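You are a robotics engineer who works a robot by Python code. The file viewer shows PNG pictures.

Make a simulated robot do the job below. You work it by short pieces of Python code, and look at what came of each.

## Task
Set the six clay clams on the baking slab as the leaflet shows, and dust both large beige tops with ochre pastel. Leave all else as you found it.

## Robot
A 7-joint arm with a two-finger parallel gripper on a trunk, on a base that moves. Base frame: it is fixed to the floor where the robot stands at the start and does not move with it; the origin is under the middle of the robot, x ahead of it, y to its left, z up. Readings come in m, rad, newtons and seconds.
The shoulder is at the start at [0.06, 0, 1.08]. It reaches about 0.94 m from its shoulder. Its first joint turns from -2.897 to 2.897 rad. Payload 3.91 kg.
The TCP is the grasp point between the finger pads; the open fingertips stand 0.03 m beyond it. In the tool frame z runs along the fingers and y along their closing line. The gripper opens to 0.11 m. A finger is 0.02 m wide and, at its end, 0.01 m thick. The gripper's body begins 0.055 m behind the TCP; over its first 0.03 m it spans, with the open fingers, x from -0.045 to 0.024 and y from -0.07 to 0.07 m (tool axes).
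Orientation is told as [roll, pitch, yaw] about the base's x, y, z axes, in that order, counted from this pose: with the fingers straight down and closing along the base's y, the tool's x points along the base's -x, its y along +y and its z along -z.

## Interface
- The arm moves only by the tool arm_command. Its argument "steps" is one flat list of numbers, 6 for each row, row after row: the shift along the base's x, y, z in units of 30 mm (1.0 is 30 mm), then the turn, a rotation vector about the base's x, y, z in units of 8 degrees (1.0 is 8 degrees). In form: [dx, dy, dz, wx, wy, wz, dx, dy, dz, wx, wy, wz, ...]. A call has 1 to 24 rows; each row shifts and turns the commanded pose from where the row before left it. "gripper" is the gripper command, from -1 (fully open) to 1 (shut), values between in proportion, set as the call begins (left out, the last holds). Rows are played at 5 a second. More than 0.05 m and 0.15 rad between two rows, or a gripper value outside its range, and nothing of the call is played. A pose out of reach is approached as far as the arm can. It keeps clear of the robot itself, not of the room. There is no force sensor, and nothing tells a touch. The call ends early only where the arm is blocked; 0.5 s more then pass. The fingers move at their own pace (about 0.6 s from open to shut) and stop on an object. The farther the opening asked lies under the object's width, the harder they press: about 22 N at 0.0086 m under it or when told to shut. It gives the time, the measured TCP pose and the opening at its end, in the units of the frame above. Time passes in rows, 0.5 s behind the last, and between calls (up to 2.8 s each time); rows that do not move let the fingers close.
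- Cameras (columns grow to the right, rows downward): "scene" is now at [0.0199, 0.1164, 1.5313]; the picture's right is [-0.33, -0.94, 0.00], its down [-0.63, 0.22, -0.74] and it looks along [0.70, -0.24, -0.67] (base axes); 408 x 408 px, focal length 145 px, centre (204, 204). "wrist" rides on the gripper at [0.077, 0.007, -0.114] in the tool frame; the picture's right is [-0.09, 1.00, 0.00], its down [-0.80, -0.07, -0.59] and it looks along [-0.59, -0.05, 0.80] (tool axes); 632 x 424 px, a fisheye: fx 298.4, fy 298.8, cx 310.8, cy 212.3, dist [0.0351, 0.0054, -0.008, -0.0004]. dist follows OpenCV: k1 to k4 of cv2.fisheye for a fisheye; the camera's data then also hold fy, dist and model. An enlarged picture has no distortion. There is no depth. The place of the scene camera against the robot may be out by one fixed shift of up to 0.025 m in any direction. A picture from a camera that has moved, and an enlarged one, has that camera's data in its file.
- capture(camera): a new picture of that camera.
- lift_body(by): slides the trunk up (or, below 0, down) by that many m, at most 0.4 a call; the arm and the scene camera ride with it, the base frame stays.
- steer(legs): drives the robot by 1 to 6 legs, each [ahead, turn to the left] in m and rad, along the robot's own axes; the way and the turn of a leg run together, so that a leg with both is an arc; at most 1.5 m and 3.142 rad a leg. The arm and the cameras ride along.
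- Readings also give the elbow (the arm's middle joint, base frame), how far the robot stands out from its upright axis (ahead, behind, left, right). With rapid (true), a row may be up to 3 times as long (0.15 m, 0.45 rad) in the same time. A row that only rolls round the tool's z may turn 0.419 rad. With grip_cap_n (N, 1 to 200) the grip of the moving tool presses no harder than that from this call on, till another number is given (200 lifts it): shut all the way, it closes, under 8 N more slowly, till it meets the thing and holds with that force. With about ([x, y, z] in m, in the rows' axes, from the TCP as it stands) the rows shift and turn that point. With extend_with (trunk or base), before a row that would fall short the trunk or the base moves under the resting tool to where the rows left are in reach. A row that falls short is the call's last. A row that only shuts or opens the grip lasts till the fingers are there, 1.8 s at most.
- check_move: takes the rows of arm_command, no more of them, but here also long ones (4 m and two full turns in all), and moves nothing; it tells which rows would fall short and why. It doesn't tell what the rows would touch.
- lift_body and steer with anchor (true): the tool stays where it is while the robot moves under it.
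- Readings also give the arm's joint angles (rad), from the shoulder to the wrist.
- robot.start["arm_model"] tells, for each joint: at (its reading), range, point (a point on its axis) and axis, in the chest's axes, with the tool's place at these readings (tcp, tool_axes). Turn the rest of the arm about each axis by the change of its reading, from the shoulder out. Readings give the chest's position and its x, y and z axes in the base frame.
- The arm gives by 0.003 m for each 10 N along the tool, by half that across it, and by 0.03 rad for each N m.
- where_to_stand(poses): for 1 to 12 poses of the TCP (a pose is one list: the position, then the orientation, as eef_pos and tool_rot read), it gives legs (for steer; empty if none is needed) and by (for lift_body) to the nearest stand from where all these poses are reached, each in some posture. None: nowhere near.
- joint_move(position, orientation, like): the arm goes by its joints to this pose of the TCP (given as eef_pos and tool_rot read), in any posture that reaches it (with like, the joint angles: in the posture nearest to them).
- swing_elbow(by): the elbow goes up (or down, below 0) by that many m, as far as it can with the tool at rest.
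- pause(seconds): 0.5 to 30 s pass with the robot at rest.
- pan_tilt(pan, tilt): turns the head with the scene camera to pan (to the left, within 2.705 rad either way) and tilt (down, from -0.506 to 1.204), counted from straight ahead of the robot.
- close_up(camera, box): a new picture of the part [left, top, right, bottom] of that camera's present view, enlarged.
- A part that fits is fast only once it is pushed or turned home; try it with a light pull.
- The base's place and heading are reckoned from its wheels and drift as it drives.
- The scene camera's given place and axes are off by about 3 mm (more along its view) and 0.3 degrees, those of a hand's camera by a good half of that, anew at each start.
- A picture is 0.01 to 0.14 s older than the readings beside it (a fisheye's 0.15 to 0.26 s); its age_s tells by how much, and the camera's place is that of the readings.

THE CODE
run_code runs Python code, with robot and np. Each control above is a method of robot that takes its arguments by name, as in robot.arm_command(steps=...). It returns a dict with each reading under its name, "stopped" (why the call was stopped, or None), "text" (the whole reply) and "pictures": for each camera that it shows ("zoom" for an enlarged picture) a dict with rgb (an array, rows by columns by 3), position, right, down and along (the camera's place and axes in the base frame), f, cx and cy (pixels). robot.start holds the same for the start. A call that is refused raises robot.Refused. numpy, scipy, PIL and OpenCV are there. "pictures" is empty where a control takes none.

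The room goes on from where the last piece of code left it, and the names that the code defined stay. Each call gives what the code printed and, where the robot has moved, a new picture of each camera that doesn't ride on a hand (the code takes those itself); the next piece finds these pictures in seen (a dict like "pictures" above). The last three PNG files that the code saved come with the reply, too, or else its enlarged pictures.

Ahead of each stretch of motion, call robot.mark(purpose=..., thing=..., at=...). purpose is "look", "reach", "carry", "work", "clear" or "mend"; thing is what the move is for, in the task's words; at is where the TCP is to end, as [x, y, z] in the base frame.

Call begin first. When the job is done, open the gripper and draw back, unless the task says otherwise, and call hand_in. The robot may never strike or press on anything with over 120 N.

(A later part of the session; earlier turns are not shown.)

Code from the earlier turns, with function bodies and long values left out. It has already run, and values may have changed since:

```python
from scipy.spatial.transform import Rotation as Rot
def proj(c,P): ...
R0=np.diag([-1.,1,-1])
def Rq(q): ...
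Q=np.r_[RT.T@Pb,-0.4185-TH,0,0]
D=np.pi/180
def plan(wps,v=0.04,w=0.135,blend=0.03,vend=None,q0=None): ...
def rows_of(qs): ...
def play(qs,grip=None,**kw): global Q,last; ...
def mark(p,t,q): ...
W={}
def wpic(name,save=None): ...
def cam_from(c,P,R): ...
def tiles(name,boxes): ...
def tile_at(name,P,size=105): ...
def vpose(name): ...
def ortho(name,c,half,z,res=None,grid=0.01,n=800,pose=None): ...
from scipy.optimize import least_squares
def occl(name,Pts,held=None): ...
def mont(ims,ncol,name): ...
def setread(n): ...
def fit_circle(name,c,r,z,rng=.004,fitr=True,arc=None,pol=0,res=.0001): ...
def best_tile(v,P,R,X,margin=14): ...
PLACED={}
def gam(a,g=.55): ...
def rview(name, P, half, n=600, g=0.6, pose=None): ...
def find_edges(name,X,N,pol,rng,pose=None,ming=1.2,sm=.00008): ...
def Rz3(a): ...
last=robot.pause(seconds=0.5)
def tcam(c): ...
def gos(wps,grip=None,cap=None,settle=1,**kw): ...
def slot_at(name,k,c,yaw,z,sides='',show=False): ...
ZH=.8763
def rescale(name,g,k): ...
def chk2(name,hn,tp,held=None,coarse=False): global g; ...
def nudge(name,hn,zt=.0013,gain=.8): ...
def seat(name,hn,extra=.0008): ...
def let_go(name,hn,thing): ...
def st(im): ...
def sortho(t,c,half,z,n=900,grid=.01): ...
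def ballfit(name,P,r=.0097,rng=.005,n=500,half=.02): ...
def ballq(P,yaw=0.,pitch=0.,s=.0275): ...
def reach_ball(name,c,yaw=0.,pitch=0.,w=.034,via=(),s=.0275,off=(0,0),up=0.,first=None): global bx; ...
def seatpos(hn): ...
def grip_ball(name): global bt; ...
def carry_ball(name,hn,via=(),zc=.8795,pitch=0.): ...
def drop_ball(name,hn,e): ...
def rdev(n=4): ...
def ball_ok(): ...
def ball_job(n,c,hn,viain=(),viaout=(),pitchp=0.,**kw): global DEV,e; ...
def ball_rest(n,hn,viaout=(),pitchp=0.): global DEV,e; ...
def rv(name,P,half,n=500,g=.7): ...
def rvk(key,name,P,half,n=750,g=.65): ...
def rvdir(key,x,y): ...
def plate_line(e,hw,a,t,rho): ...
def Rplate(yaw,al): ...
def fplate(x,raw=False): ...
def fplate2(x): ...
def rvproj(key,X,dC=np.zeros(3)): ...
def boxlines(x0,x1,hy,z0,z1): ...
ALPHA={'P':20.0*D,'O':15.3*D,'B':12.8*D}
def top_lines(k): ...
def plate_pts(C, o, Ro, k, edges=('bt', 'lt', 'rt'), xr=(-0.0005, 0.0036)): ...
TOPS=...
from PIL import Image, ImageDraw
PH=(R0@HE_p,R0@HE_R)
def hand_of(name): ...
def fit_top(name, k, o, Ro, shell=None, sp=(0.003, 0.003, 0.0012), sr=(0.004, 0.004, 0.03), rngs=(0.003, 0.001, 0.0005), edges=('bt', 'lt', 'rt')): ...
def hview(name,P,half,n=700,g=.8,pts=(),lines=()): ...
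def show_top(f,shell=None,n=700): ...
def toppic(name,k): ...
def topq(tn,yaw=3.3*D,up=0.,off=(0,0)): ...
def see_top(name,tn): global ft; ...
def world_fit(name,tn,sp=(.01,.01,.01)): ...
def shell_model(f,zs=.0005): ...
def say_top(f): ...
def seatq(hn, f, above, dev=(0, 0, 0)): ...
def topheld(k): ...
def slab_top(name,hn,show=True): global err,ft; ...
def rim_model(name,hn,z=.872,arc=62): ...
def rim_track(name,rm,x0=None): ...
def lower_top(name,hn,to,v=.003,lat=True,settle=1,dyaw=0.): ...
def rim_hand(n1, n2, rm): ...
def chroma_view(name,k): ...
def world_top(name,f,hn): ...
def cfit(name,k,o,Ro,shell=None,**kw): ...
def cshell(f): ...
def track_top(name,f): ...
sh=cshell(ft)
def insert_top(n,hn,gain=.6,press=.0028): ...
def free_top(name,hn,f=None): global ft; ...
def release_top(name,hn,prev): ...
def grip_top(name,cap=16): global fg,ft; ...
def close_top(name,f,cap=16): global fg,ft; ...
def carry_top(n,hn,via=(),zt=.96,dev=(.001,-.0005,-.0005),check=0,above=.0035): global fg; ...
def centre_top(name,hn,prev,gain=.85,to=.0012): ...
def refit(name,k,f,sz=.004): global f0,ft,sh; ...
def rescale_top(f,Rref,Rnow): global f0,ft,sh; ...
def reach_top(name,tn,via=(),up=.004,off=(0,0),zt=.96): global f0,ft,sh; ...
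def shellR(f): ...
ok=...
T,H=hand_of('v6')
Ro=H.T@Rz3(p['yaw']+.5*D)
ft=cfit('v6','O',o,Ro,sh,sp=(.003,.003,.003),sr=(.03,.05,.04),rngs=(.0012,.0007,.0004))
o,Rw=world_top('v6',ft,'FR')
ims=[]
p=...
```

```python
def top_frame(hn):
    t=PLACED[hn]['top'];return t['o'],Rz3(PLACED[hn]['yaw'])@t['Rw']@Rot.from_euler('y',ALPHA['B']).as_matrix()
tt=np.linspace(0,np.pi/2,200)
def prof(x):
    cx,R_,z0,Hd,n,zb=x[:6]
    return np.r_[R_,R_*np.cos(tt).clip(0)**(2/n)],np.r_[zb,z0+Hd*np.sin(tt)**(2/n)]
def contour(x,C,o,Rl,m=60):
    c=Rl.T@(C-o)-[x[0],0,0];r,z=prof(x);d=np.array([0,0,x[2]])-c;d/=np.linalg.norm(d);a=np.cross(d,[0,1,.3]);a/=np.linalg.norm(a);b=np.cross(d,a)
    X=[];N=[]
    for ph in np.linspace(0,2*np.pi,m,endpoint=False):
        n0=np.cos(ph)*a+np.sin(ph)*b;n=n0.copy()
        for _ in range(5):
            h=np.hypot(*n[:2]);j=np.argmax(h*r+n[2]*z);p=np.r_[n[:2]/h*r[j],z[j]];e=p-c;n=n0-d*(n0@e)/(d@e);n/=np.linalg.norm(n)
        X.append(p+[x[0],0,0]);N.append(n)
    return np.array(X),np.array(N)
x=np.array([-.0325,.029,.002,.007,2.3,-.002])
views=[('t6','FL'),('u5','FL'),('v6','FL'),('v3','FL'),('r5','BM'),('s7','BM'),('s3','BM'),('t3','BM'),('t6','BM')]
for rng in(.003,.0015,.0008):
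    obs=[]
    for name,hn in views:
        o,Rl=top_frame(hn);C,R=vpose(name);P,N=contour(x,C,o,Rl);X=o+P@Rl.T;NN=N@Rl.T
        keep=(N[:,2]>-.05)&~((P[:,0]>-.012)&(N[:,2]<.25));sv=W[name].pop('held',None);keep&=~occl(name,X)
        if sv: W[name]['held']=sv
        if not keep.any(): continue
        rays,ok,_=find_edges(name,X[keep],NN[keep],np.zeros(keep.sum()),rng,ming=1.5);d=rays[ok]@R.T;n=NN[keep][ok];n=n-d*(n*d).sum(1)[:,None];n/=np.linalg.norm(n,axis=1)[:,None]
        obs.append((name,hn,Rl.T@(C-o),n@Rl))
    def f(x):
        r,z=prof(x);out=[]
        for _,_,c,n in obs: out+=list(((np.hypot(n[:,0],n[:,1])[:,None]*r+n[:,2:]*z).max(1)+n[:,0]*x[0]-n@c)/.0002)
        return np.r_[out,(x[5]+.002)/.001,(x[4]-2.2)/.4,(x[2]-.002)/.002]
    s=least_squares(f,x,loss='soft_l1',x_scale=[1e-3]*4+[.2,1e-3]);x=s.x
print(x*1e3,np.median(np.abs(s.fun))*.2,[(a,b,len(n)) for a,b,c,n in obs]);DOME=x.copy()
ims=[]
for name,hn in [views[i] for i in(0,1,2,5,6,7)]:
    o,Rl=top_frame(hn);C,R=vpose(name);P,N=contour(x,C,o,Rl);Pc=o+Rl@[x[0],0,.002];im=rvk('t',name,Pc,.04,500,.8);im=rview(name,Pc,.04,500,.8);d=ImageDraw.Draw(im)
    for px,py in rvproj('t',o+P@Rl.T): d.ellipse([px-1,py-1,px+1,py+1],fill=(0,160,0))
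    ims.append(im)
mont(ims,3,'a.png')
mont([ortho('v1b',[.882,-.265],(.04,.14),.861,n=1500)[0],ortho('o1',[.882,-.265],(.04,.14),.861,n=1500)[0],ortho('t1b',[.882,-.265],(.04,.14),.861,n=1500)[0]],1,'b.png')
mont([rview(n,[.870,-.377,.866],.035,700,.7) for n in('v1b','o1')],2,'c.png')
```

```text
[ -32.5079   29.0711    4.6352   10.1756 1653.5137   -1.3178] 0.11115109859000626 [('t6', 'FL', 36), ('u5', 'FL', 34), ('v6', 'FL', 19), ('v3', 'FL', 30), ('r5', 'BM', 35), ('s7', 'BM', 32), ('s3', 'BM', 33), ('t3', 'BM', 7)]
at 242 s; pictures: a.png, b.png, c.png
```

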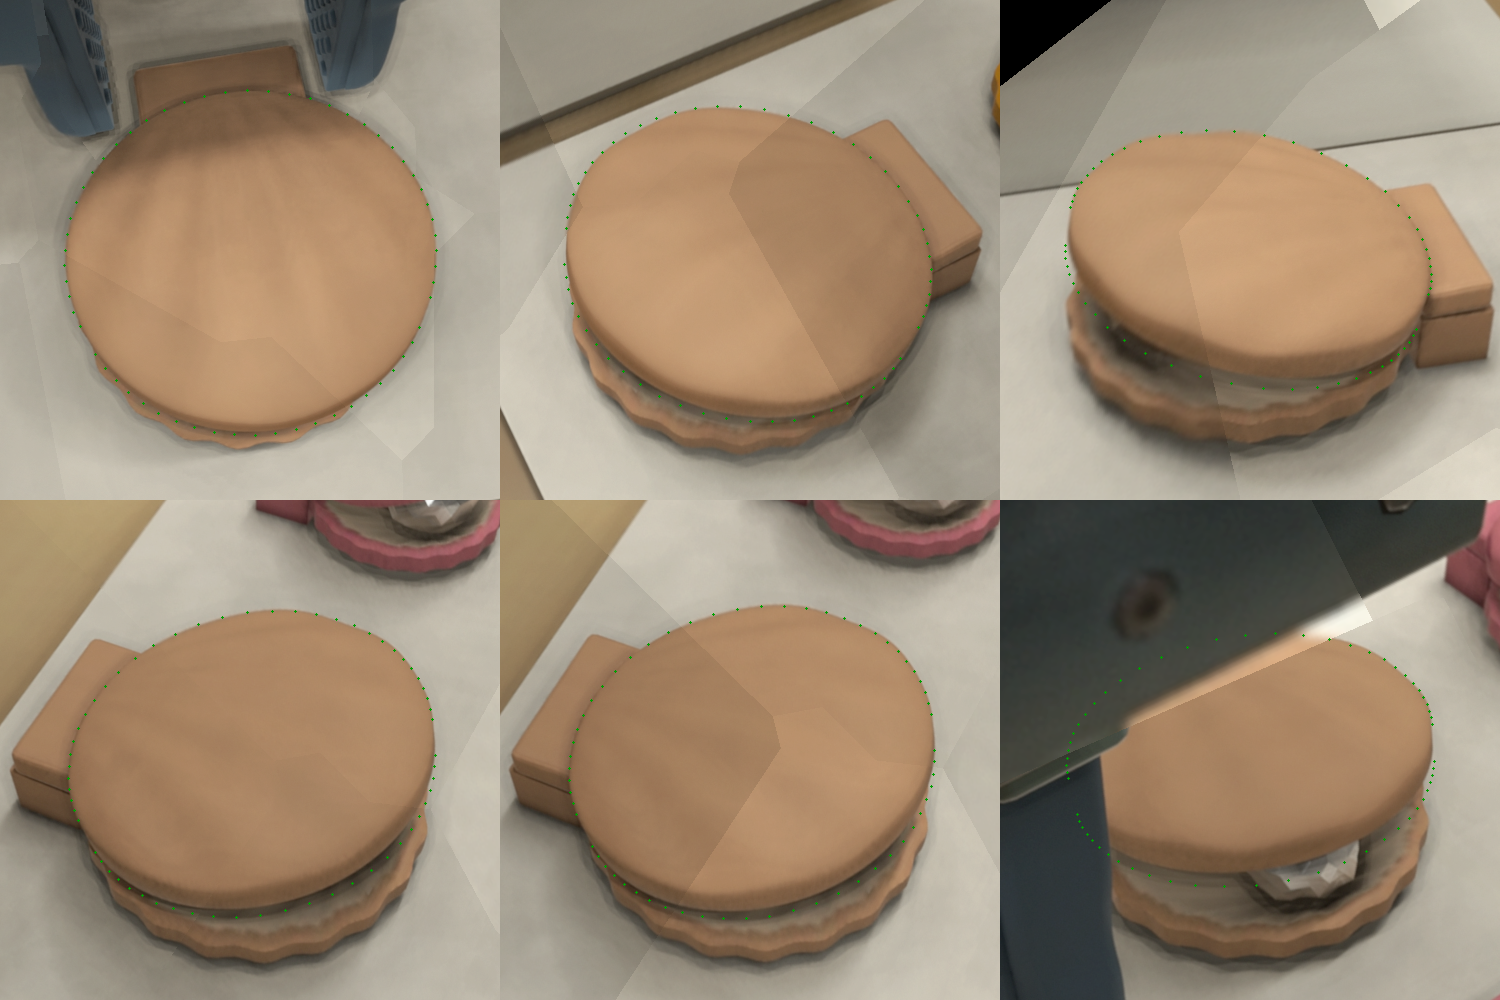

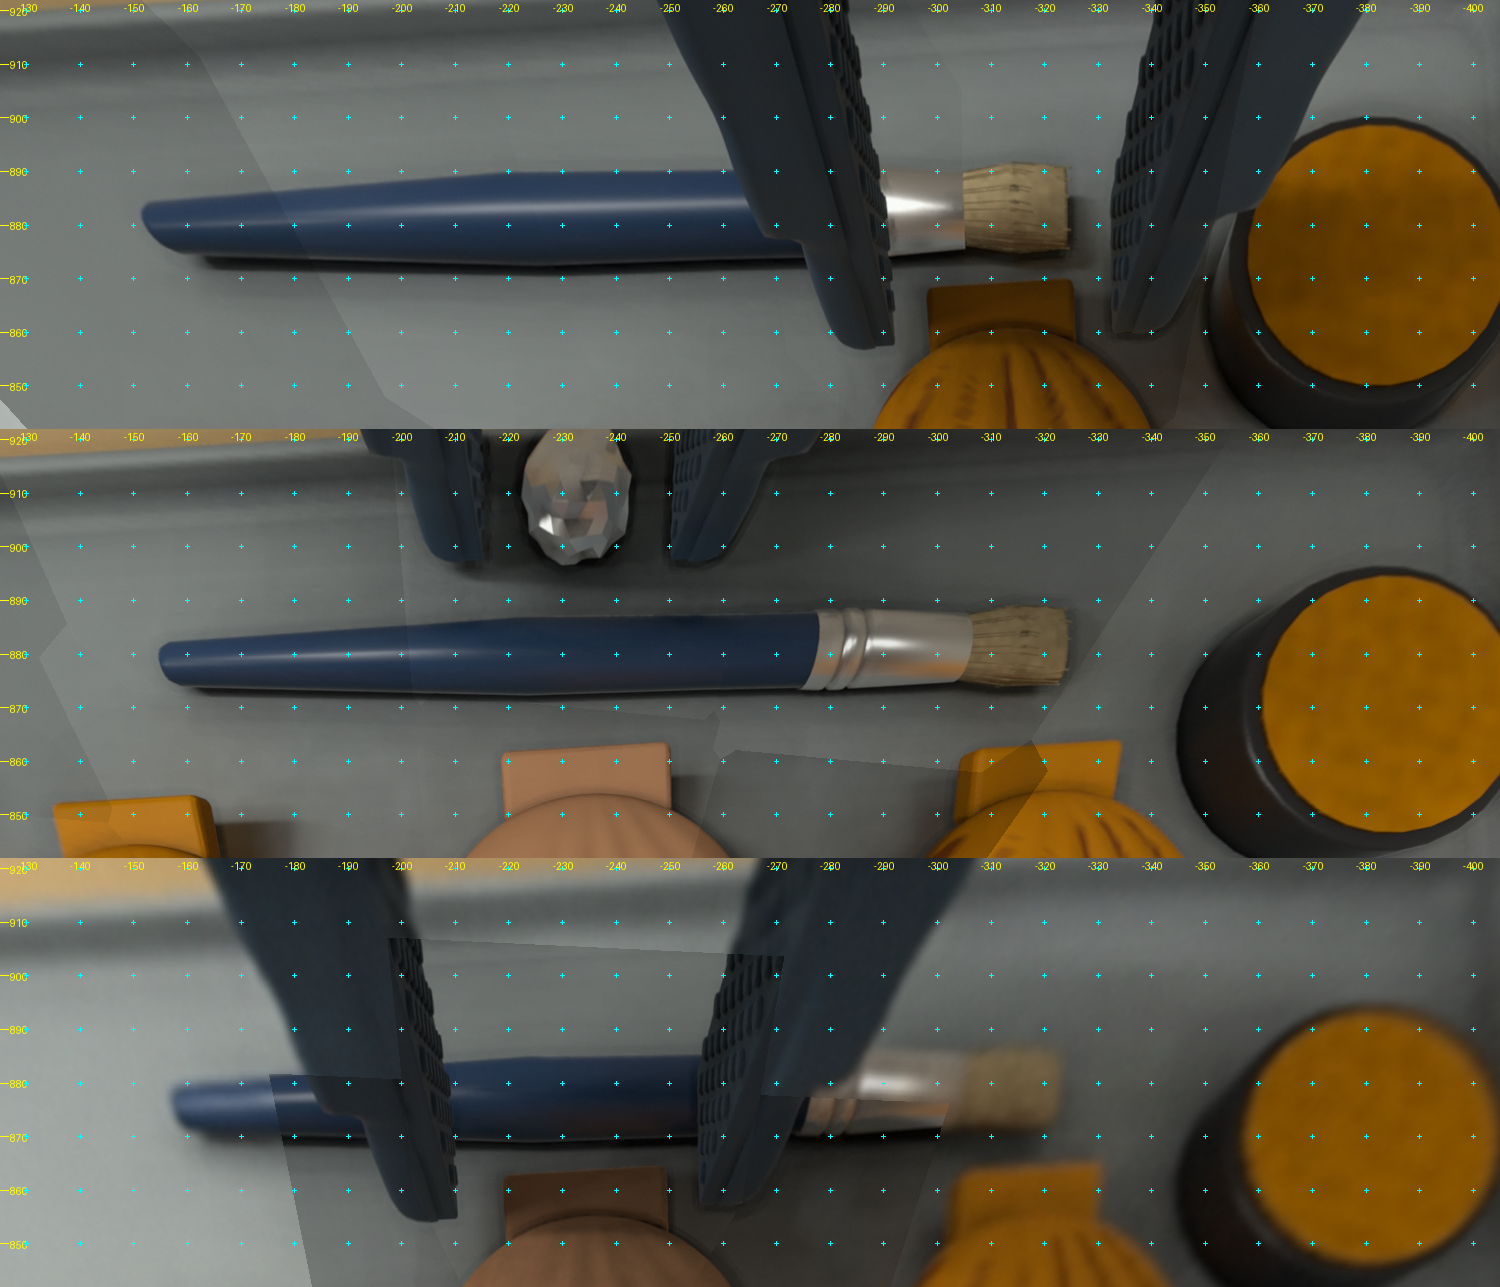

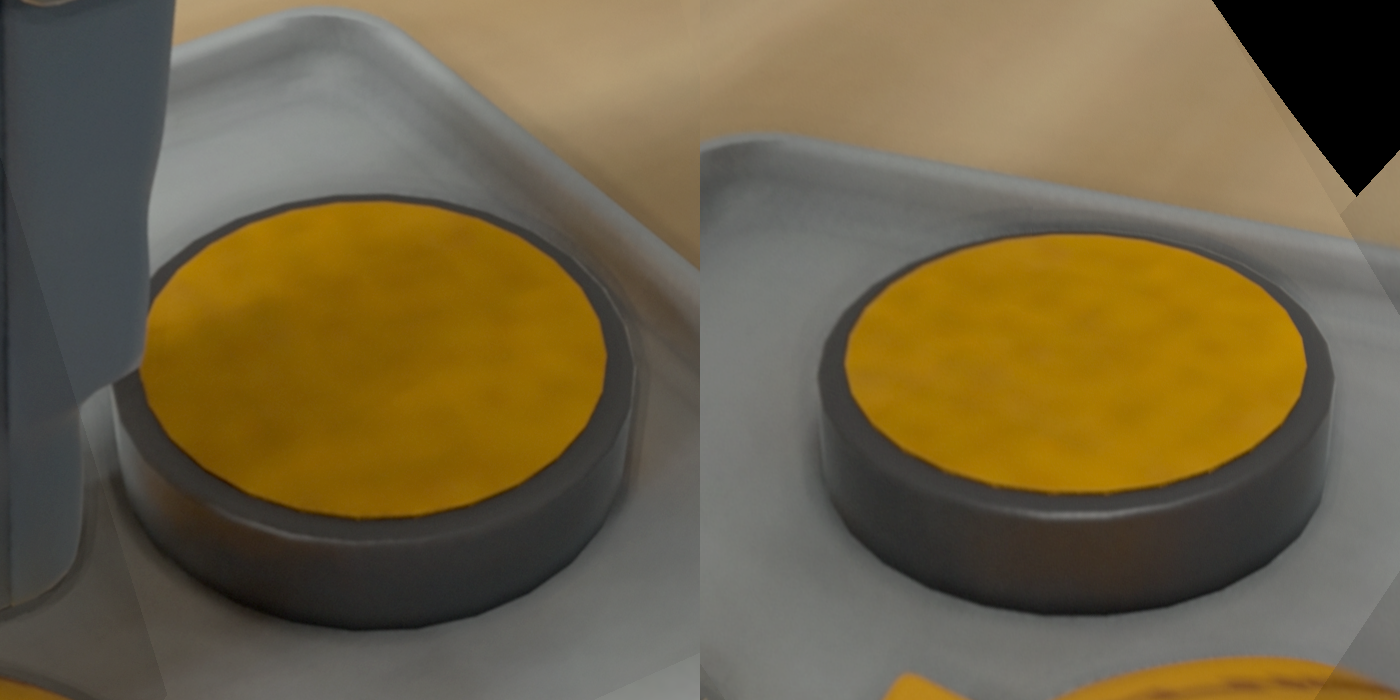

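```python
from scipy.ndimage import gaussian_filter
def single(name,P):
    v=W[name];C,R=vpose(name);bi=best_tile(v,C,R,np.array(P)[None],30)[0];tmp=dict(v);tmp['tiles']=[v['tiles'][bi]] if bi>=0 else [];W['_t']=tmp;return '_t'
def enh(a,s1=3,s2=25,gain=25):
    g=np.log(a.astype(np.float32).mean(2)+5);h=gaussian_filter(g,s1)-gaussian_filter(g,s2);return np.clip(128+h*gain*128,0,255).astype(np.uint8)
ims=[]
for name,hn in [('t6','FL'),('u5','FL'),('v6','FL'),('r5','BM'),('s7','BM'),('t3','BM')]:
    o,Rl=top_frame(hn);Pc=o+Rl@[-.0325,0,.005]
    a=np.array(rview(single(name,Pc),Pc,.036,500,1.,pose=vpose(name)));im=Image.fromarray(enh(a,2,18,20)).convert('RGB');ImageDraw.Draw(im).text((4,4),name,fill=(255,255,0));ims.append(im)
mont(ims,3,'a.png')
# low side views of beige tops that were stored earlier
cands=[]
for n,v in W.items():
    if n[0]=='_' or not v.get('tiles'): continue
    try: C,R=vpose(n)
    except Exception: continue
    if v['r']['t']>180: tg=[('FL',top_frame('FL')[0]+[-.032,0,.01])]*(v['r']['t']>217)+[('BM',top_frame('BM')[0]+[-.032,0,.01])]*(v['r']['t']>188)
    else: tg=[(t,np.r_[TOPS[t],.872]-[.032,.002,0]) for t in('B1','B2')]
    for t,P in tg:
        bi=best_tile(v,C,R,P[None],40)[0];sv=v.pop('held',None);oc=occl(n,P[None])[0]
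        if sv: v['held']=sv
        if bi>=0 and not oc: d=P-C;cands.append((np.degrees(np.arcsin(-d[2]/np.linalg.norm(d))),n,t,P,np.linalg.norm(d)))
cands.sort(key=lambda c:c[0]);print([(round(c[0]),c[1],c[2],round(c[4],2)) for c in cands[:30]])
mont([rv(c[1],c[3],.04,500,.8) for c in cands[:9]],3,'b.png')
```

```text
[(24, 'd5', 'B1', np.float64(0.33)), (24, 'd4', 'B1', np.float64(0.33)), (25, 'n3', 'B1', np.float64(0.34)), (25, 'n4', 'B1', np.float64(0.34)), (25, 'd3', 'B1', np.float64(0.34)), (34, 'q12', 'B1', np.float64(0.26)), (34, 'q7', 'B1', np.float64(0.26)), (34, 'q10', 'B1', np.float64(0.26)), (35, 'q11', 'B1', np.float64(0.26)), (35, 'q8', 'B1', np.float64(0.26)), (35, 'q9', 'B1', np.float64(0.26)), (35, 'q6', 'B1', np.float64(0.26)), (36, 'q5', 'B1', np.float64(0.27)), (37, 'q4', 'B1', np.float64(0.26)), (37, 'n1', 'B2', np.float64(0.2)), (37, 'q4l', 'B2', np.float64(0.21)), (38, 'v6', 'FL', np.float64(0.21)), (39, 'v5b', 'FL', np.float64(0.21)), (41, 'v5a', 'FL', np.float64(0.22)), (41, 'v4', 'FL', np.float64(0.22)), (42, 'v3', 'FL', np.float64(0.22)), (52, 's5b', 'BM', np.float64(0.17)), (53, 's6', 'BM', np.float64(0.17)), (53, 's7', 'BM', np.float64(0.17)), (54, 's5a', 'BM', np.float64(0.17)), (55, 's4', 'BM', np.float64(0.18)), (55, 's3', 'BM', np.float64(0.18)), (57, 'u5', 'FL', np.float64(0.16)), (57, 'u4b', 'FL', np.float64(0.16)), (58, 'u4a', 'FL', np.float64(0.17))]
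at 242 s; pictures: a.png, b.png
```

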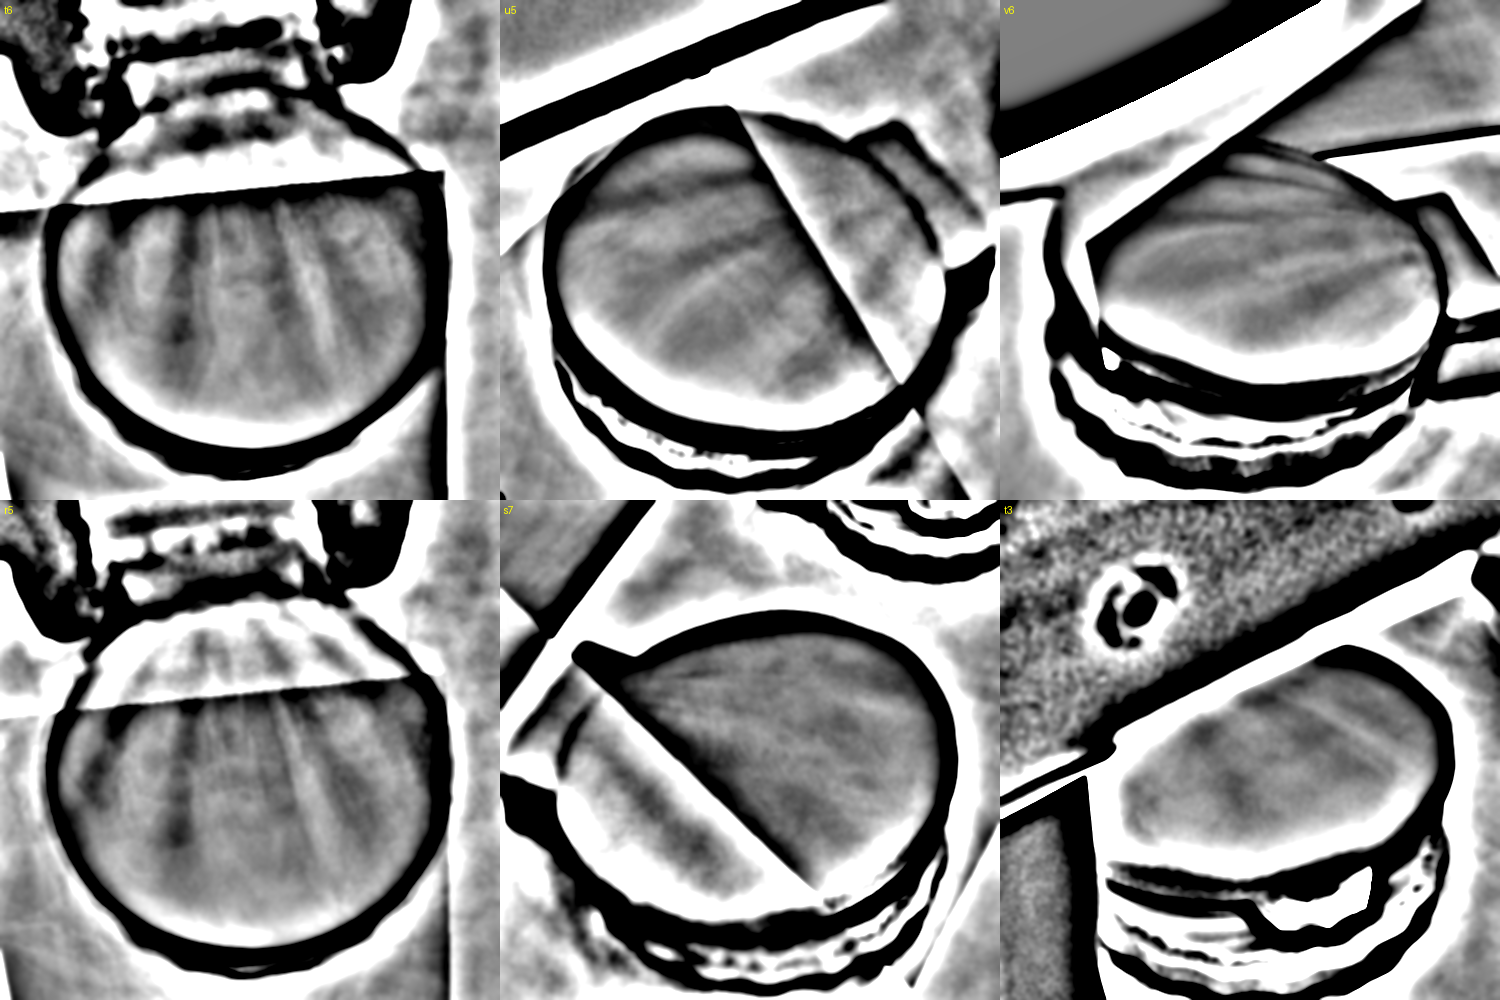

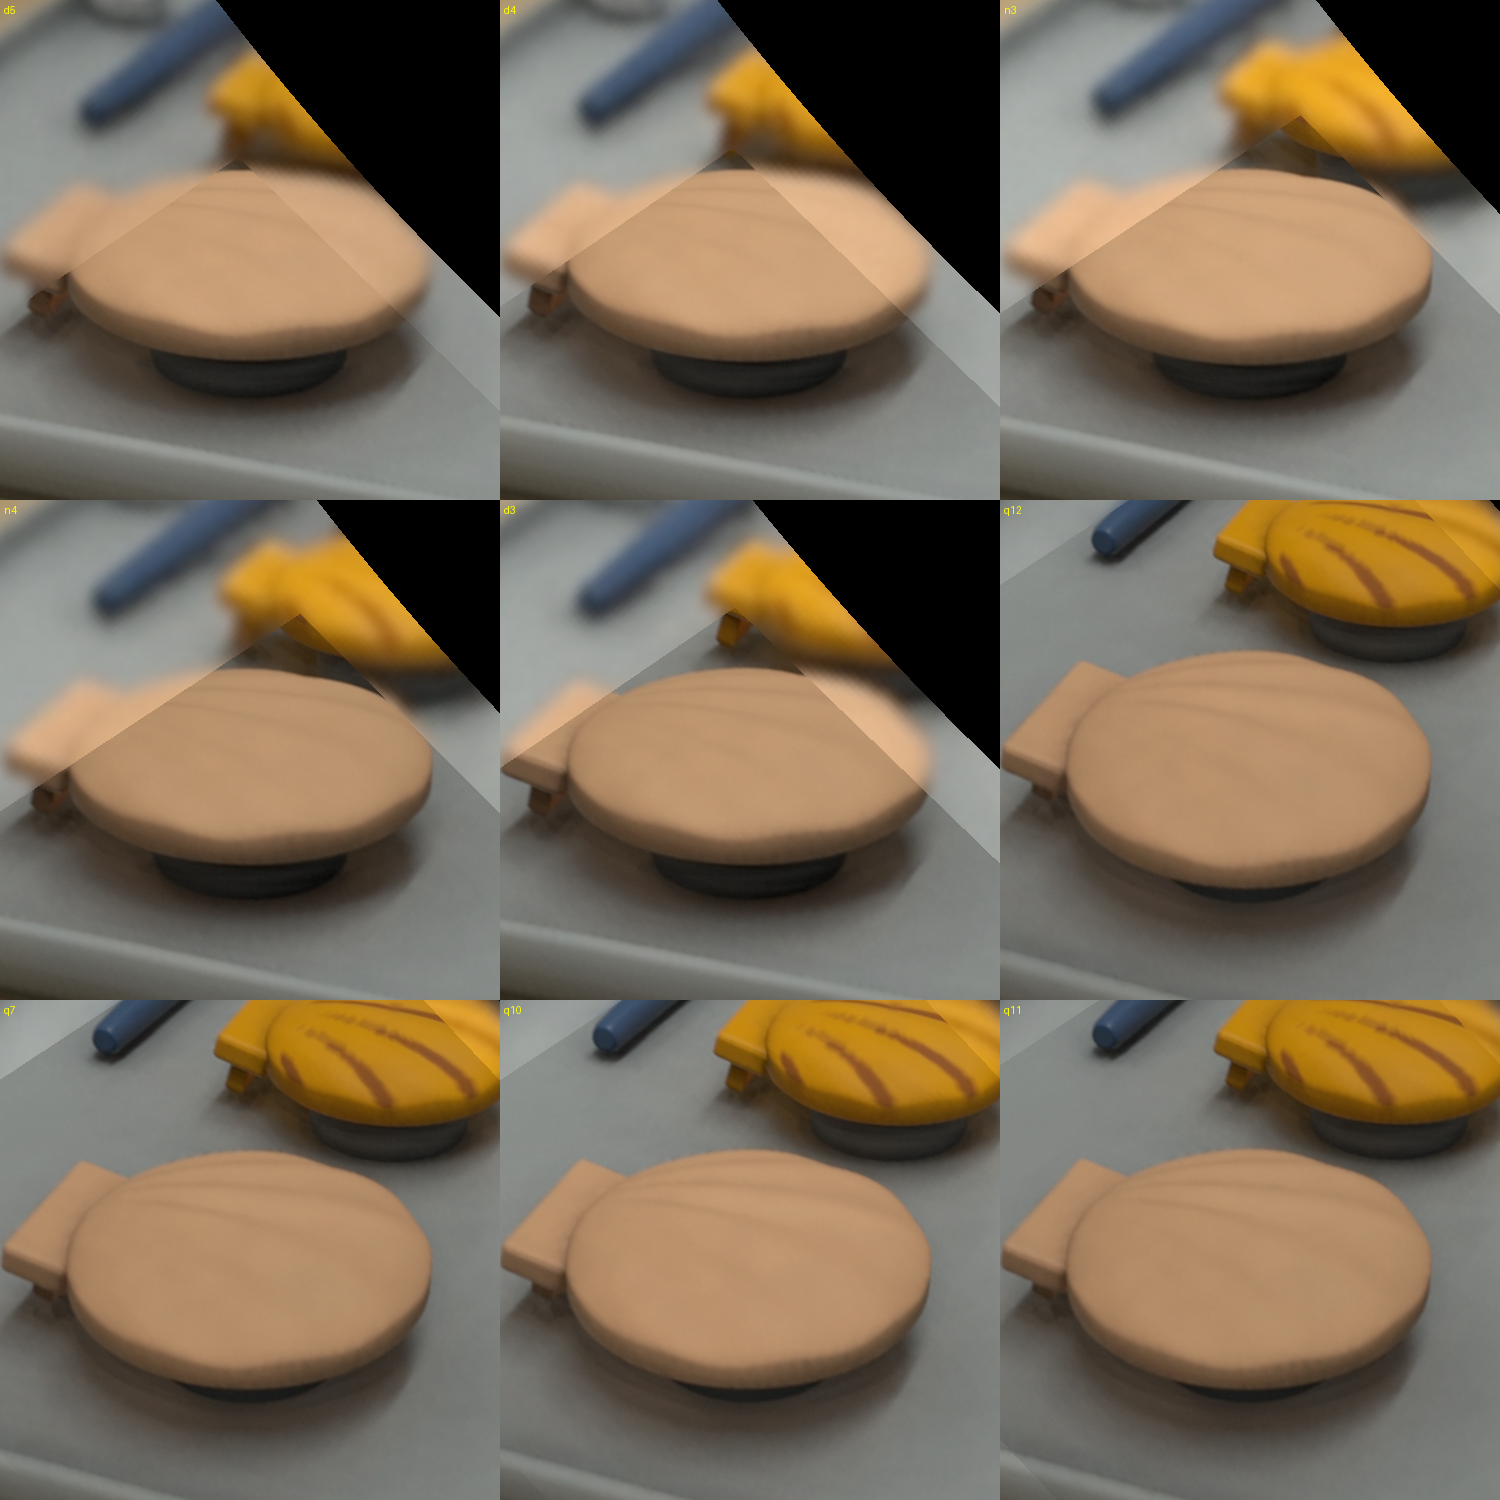

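```python
PLACED_B1=(np.array([.8433,-.0783,.8672]),Rz3(3.3*D))
def frame_of(t): return PLACED_B1 if t=='B1' else top_frame(t)
views=[('t6','FL'),('u5','FL'),('v6','FL'),('v3','FL'),('r5','BM'),('s7','BM'),('s3','BM'),('n4','B1'),('n3','B1'),('d3','B1'),('q7','B1'),('q12','B1'),('q4','B1'),('r1','B1')]
x=np.array([-.0325,.029,.0045,.0095,1.8,.0005]);sh_=np.zeros((len(views),3))
for rng in(.003,.0015,.001,.0007):
    obs=[]
    for i,(name,t) in enumerate(views):
        o,Rl=frame_of(t);o=o+Rl@sh_[i];C,R=vpose(name);P,N=contour(x,C,o,Rl,90);X=o+P@Rl.T;NN=N@Rl.T
        keep=~((P[:,0]>-.009)&(np.abs(P[:,1])<.02));sv=W[name].pop('held',None);keep&=~occl(name,X)
        if sv: W[name]['held']=sv
        if t!='B1': keep&=N[:,2]>-.05
        v=dict(W[name]);v['tiles']=[]
        for tl in W[name]['tiles']:
            a=tl['rgb'].astype(np.float32)+6;tl=dict(tl);tl['rgb']=np.repeat(np.clip(40+240*np.log(a[...,0]/a[...,2]),0,255)[...,None],3,2).astype(np.uint8);v['tiles'].append(tl)
        W['_c']=v
        rays,ok,_=find_edges('_c',X[keep],NN[keep],-np.ones(keep.sum()),rng,ming=4.);d=rays[ok]@R.T;n=NN[keep][ok];n=n-d*(n*d).sum(1)[:,None];n/=np.linalg.norm(n,axis=1)[:,None]
        obs.append((name,t,Rl.T@(C-frame_of(t)[0]),n@Rl))
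    sg=np.array([[.0004 if t!='B1' or n=='r1' else .0015]*3 for n,t in views])
    def f(y):
        x=y[:6];s_=y[6:].reshape(-1,3);r,z=prof(x);out=[]
        for i,(_,_,c,n) in enumerate(obs): out+=list(((np.hypot(n[:,0],n[:,1])[:,None]*r+n[:,2:]*z).max(1)+n[:,0]*x[0]-n@(c-s_[i]))/.0002)
        return np.r_[out,(s_/sg).ravel(),(x[4]-2.)/.5,(x[2]-x[5]-.004)/.001]
    s=least_squares(f,np.r_[x,sh_.ravel()],loss='soft_l1',x_scale=[1e-3]*4+[.2,1e-3]+[1e-3]*sh_.size);x=s.x[:6];sh_=s.x[6:].reshape(-1,3)
print((x*1e3).round(2),np.median(np.abs(s.fun))*.2,[(a,b,len(n)) for a,b,c,n in obs]);print((sh_*1e3).round(1).tolist());DOME=x.copy()
r,z=prof(x);print([(rr,round(float(np.interp(rr*1e-3,r[1:][::-1],z[1:][::-1]))*1e3,1)) for rr in(0,5,10,15,20,23,26,28)])
ims=[]
for i in(1,2,5,7,9,10):
    name,t=views[i];o,Rl=frame_of(t);o=o+Rl@sh_[i];C,R=vpose(name);P,N=contour(x,C,o,Rl);Pc=o+Rl@[x[0],0,.002];rvk('t',name,Pc,.04,500,.8);im=rview(name,Pc,.04,500,.8);d=ImageDraw.Draw(im)
    for px,py in rvproj('t',o+P@Rl.T): d.ellipse([px-1,py-1,px+1,py+1],fill=(0,160,0))
    ims.append(im)
mont(ims,3,'a.png')
```

```text
[ -32.75   28.86    5.31   11.89 1392.36   -0.23] 0.11862732389415764 [('t6', 'FL', 42), ('u5', 'FL', 36), ('v6', 'FL', 14), ('v3', 'FL', 30), ('r5', 'BM', 41), ('s7', 'BM', 35), ('s3', 'BM', 36), ('n4', 'B1', 32), ('n3', 'B1', 31), ('d3', 'B1', 37), ('q7', 'B1', 68), ('q12', 'B1', 67), ('q4', 'B1', 69), ('r1', 'B1', 75)]
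[[-0.0, -0.0, -0.1], [0.1, -0.6, 0.1], [0.2, -0.1, -0.1], [0.2, -0.0, -0.2], [-0.2, 0.1, 0.0], [-0.3, 0.9, 0.8], [-0.3, 0.9, 0.9], [1.2, 0.0, -0.6], [1.3, -0.3, -0.8], [2.3, -3.7, -2.4], [1.2, -0.5, -0.7], [1.2, -0.7, -0.8], [0.9, 0.6, 0.1], [-0.2, -0.2, -0.3]]
[(0, 17.2), (5, 16.5), (10, 15.2), (15, 13.5), (20, 11.5), (23, 10.0), (26, 8.1), (28, 6.5)]
at 242 s; pictures: a.png
```

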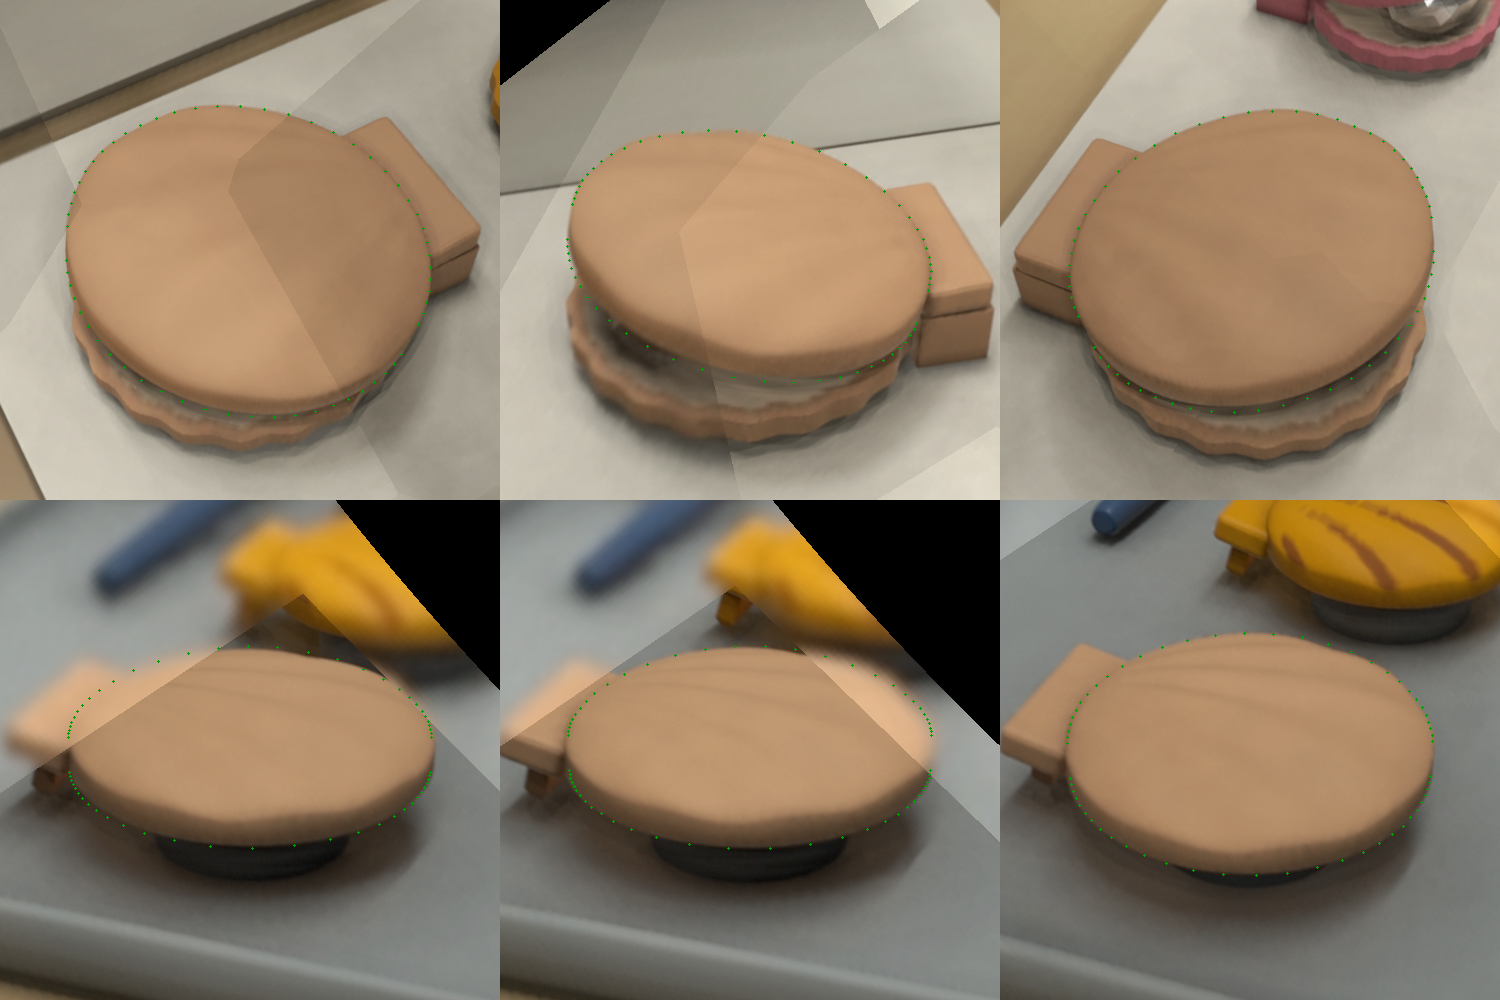

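```python
def dome_z(r): return .016-11.5*r*r
BY=91.4*D;BETA=45*D
def Hq(q): return Rq(q)@R0
qb=np.array([0,0,0,BY,BETA,0.]);corner=np.array([.01,0,-.0312])
GV=-.238;GU=.8790
qb[:3]=np.array([GU,GV,.8558])-Hq(qb)@corner;print(qb)
tipH=Hq(qb).T@(np.array([.8812,-.3235,.861])-qb[:3]);axH=Hq(qb).T@np.array([np.cos(BY+np.pi),np.sin(BY+np.pi),0]);print('tip in hand',tipH,axH)
def tipq(P,yaw,pitch,roll):
    q=np.array([0,0,0,yaw,pitch,roll]);q[:3]=np.array(P)-Hq(q)@tipH;return q
up=qb.copy();up[2]=.95;a=Q.copy();a[2]=.96
def chk0(wps):
    qs=plan(wps)
    if len(qs)>25: qs=[qs[int(round(i))] for i in np.linspace(0,len(qs)-1,25)]
    print(robot.check_move(steps=[float(x) for row in rows_of(qs) for x in row])['text'][:600])
chk0([a,up,qb])
for pit,rol in((0,0),(0,-10),(0,-20),(10,-10),(-10,-20)):
    qp=tipq([.868,-.378,.871],BY,pit*D,rol*D);print(pit,rol,qp[:3].round(3),'brush dir',(Hq(qp)@axH).round(2));chk0([a,up,qb,up+[0,0,0,0,-.2,0],qp])
for hn in('BM','FL'):
    qp=tipq(np.r_[PLACED[hn]['c']+[.02,.025],.895],90*D,-25*D,0);print(hn,qp[:3].round(3),(Hq(qp)@axH).round(2),'camera',(qp[:3]+Hq(qp)@PH[0]).round(3));chk0([a,qp])
print(proj(cam_from(W['v6'],*PH),tipH))
print(last['text'])
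```

```text
[ 0.8786 -0.223   0.8849  1.5952  0.7854  0.    ]
tip in hand [-0.0542 -0.0001 -0.088 ] [-0.7071 -0.     -0.7071]
every row is in reach
0 0 [ 0.867 -0.324  0.959] brush dir [ 0.02 -0.71 -0.71]
would fall short: row 22 (row 22: the arm is stretched; short by 0.01 m and 0.052 rad; no clear posture reaches the last pose from here; it does with the base 0.1 m ahead and 0.0 to the left; it does with the tool turned by [-0.192, -0.489, 0.0] rad about the base axes; with extend_with the robot looks for a place from which the rows are in reach)
0 -10 [ 0.851 -0.324  0.958] brush dir [ 0.14 -0.7  -0.7 ]
every row is in reach
0 -20 [ 0.836 -0.325  0.954] brush dir [ 0.26 -0.7  -0.66]
every row is in reach
10 -10 [ 0.851 -0.31   0.947] brush dir [ 0.14 -0.81 -0.56]
every row is in reach
-10 -20 [ 0.837 -0.34   0.962] brush dir [ 0.26 -0.57 -0.78]
every row is in reach
BM [0.783 0.227 0.998] [ 0.   -0.34 -0.94] camera [0.776 0.114 1.067]
every row is in reach
FL [0.7   0.312 0.998] [ 0.   -0.34 -0.94] camera [0.692 0.199 1.067]
every row is in reach
[301.7818  51.2033]
t: 242.3
eef_pos: [0.6931, -0.1964, 0.9062]
tool_rot: [0.005, 0.001, -0.407]
grip_width: 0.0334
joint angles: [-0.522, 0.705, -0.44, 1.789, 0.429, 0.744, -0.161]
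elbow: [0.4613, -0.0746, 1.3471]
joints allow a turn about the tool's z of: [3.665, -4.014]
trunk travel left (down, up): [-0.525, 0.085]
robot x, y, heading: [0.1339, -0.0613, -0.422]
stands out: [0.617, 0.25, 0.258, 0.258]
chest position: [0.1358, -0.0596, 1.0807]
chest axes: [[0.9137, -0.4064, 0.0], [0.4064, 0.9137, -0.0002], [0.0001, 0.0002, 1.0]]
head pan, tilt: [-0.335, 0.735]
at 242 s; pictures: scene
```

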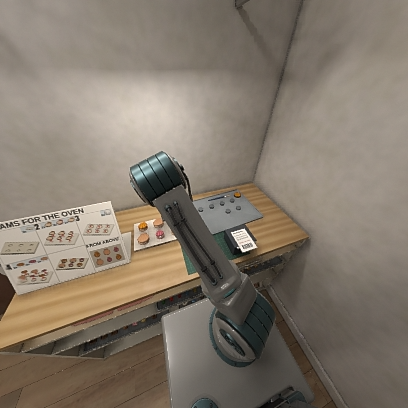

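```python
mark('reach','brush',qb)
a=Q.copy();a[2]=.965
q1=qb.copy();q1[2]+=.011;q1[:2]-=[.002,-.0015];up=q1.copy();up[2]=.955
qs=plan([a,up,q1],blend=.03);qs+=[qs[-1]]*2
print(len(qs));play(qs,.030)
def brushpic(name):
    wpic(name);setread(name)
    tiles(name,[[245,0,365,115],[250,75,370,190],[255,140,375,255]])
brushpic('w1')
gam(W['w1']['rgb'],.8).resize((1264,848),Image.LANCZOS).save('a.png')
ortho('w1',[.88,-.27],(.035,.07),.861,n=1400)[0].save('b.png')
```

```text
20
t 246.2 cmd [ 0.8766 -0.2215  0.8959] [91.4 45.   0. ] | meas-cmd mm [ 3.4 -1.5 -0.5] rot mrad [-2.7  4.2  6.5] grip 0.0302 stopped None
   joints [-0.098, 1.19, -0.478, 1.021, -0.431, 0.934, -1.419] elbow [0.5739 0.0211 1.1912] chest z 1.0811
at 246 s; pictures: scene, a.png, b.png
```

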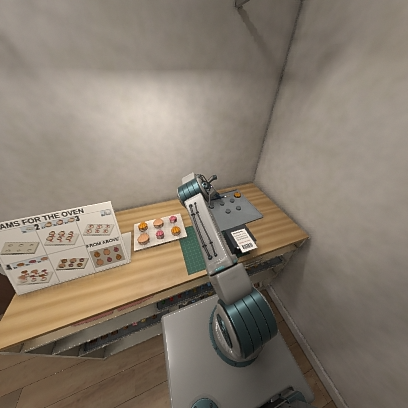

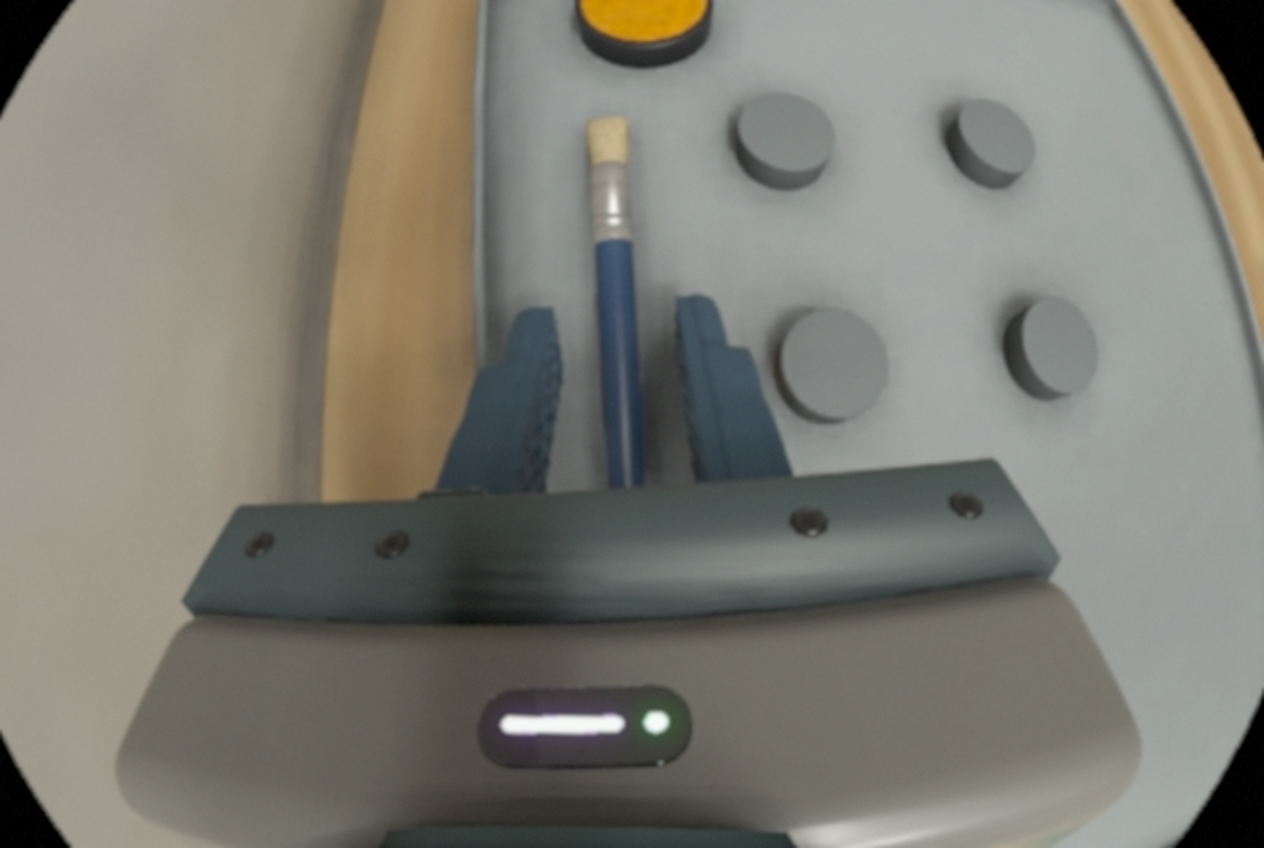

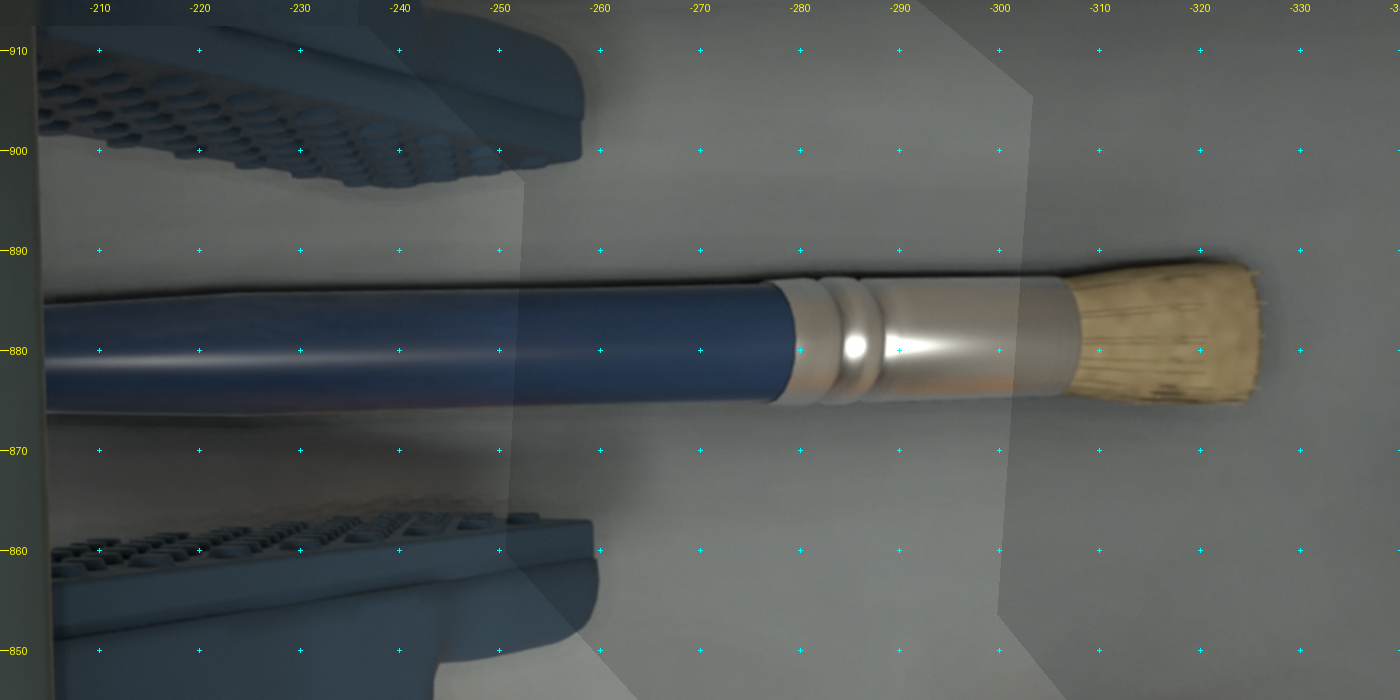

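```python
tiles('w1',[[360,30,470,140],[360,130,470,240],[470,30,580,140],[480,120,590,230],[270,0,375,105]])
def stands(name):
    out=[]
    for c,r in(((.820,-.235),.0155),((.826,-.313),.0135),((.742,-.241),.011),((.747,-.319),.011)):
        f=fit_circle(name,np.array(c),r,.8675,rng=.004);out.append(f)
    return out
q=Q.copy();q[2]-=.0106
gos([q],v=.006,settle=1);brushpic('w2');tiles('w2',[[360,30,480,150],[360,130,480,250],[480,20,600,140],[490,110,610,230],[270,0,375,105]])
mont([ortho(n,[.84,-.285],(.08,.085),.861,n=760)[0] for n in('w1','w2')],2,'a.png')
ortho('w2',[.88,-.27],(.035,.07),.861,n=1400)[0].save('b.png')
```

```text
t 247.4 cmd [ 0.8766 -0.2215  0.8853] [91.4 45.   0. ] | meas-cmd mm [ 2.9 -2.  -1. ] rot mrad [-1.7  4.2  3.5] grip 0.0302 stopped None
   joints [-0.096, 1.208, -0.476, 1.016, -0.431, 0.925, -1.408] elbow [0.5735 0.0201 1.1847] chest z 1.0811
at 247 s; pictures: scene, a.png, b.png
```

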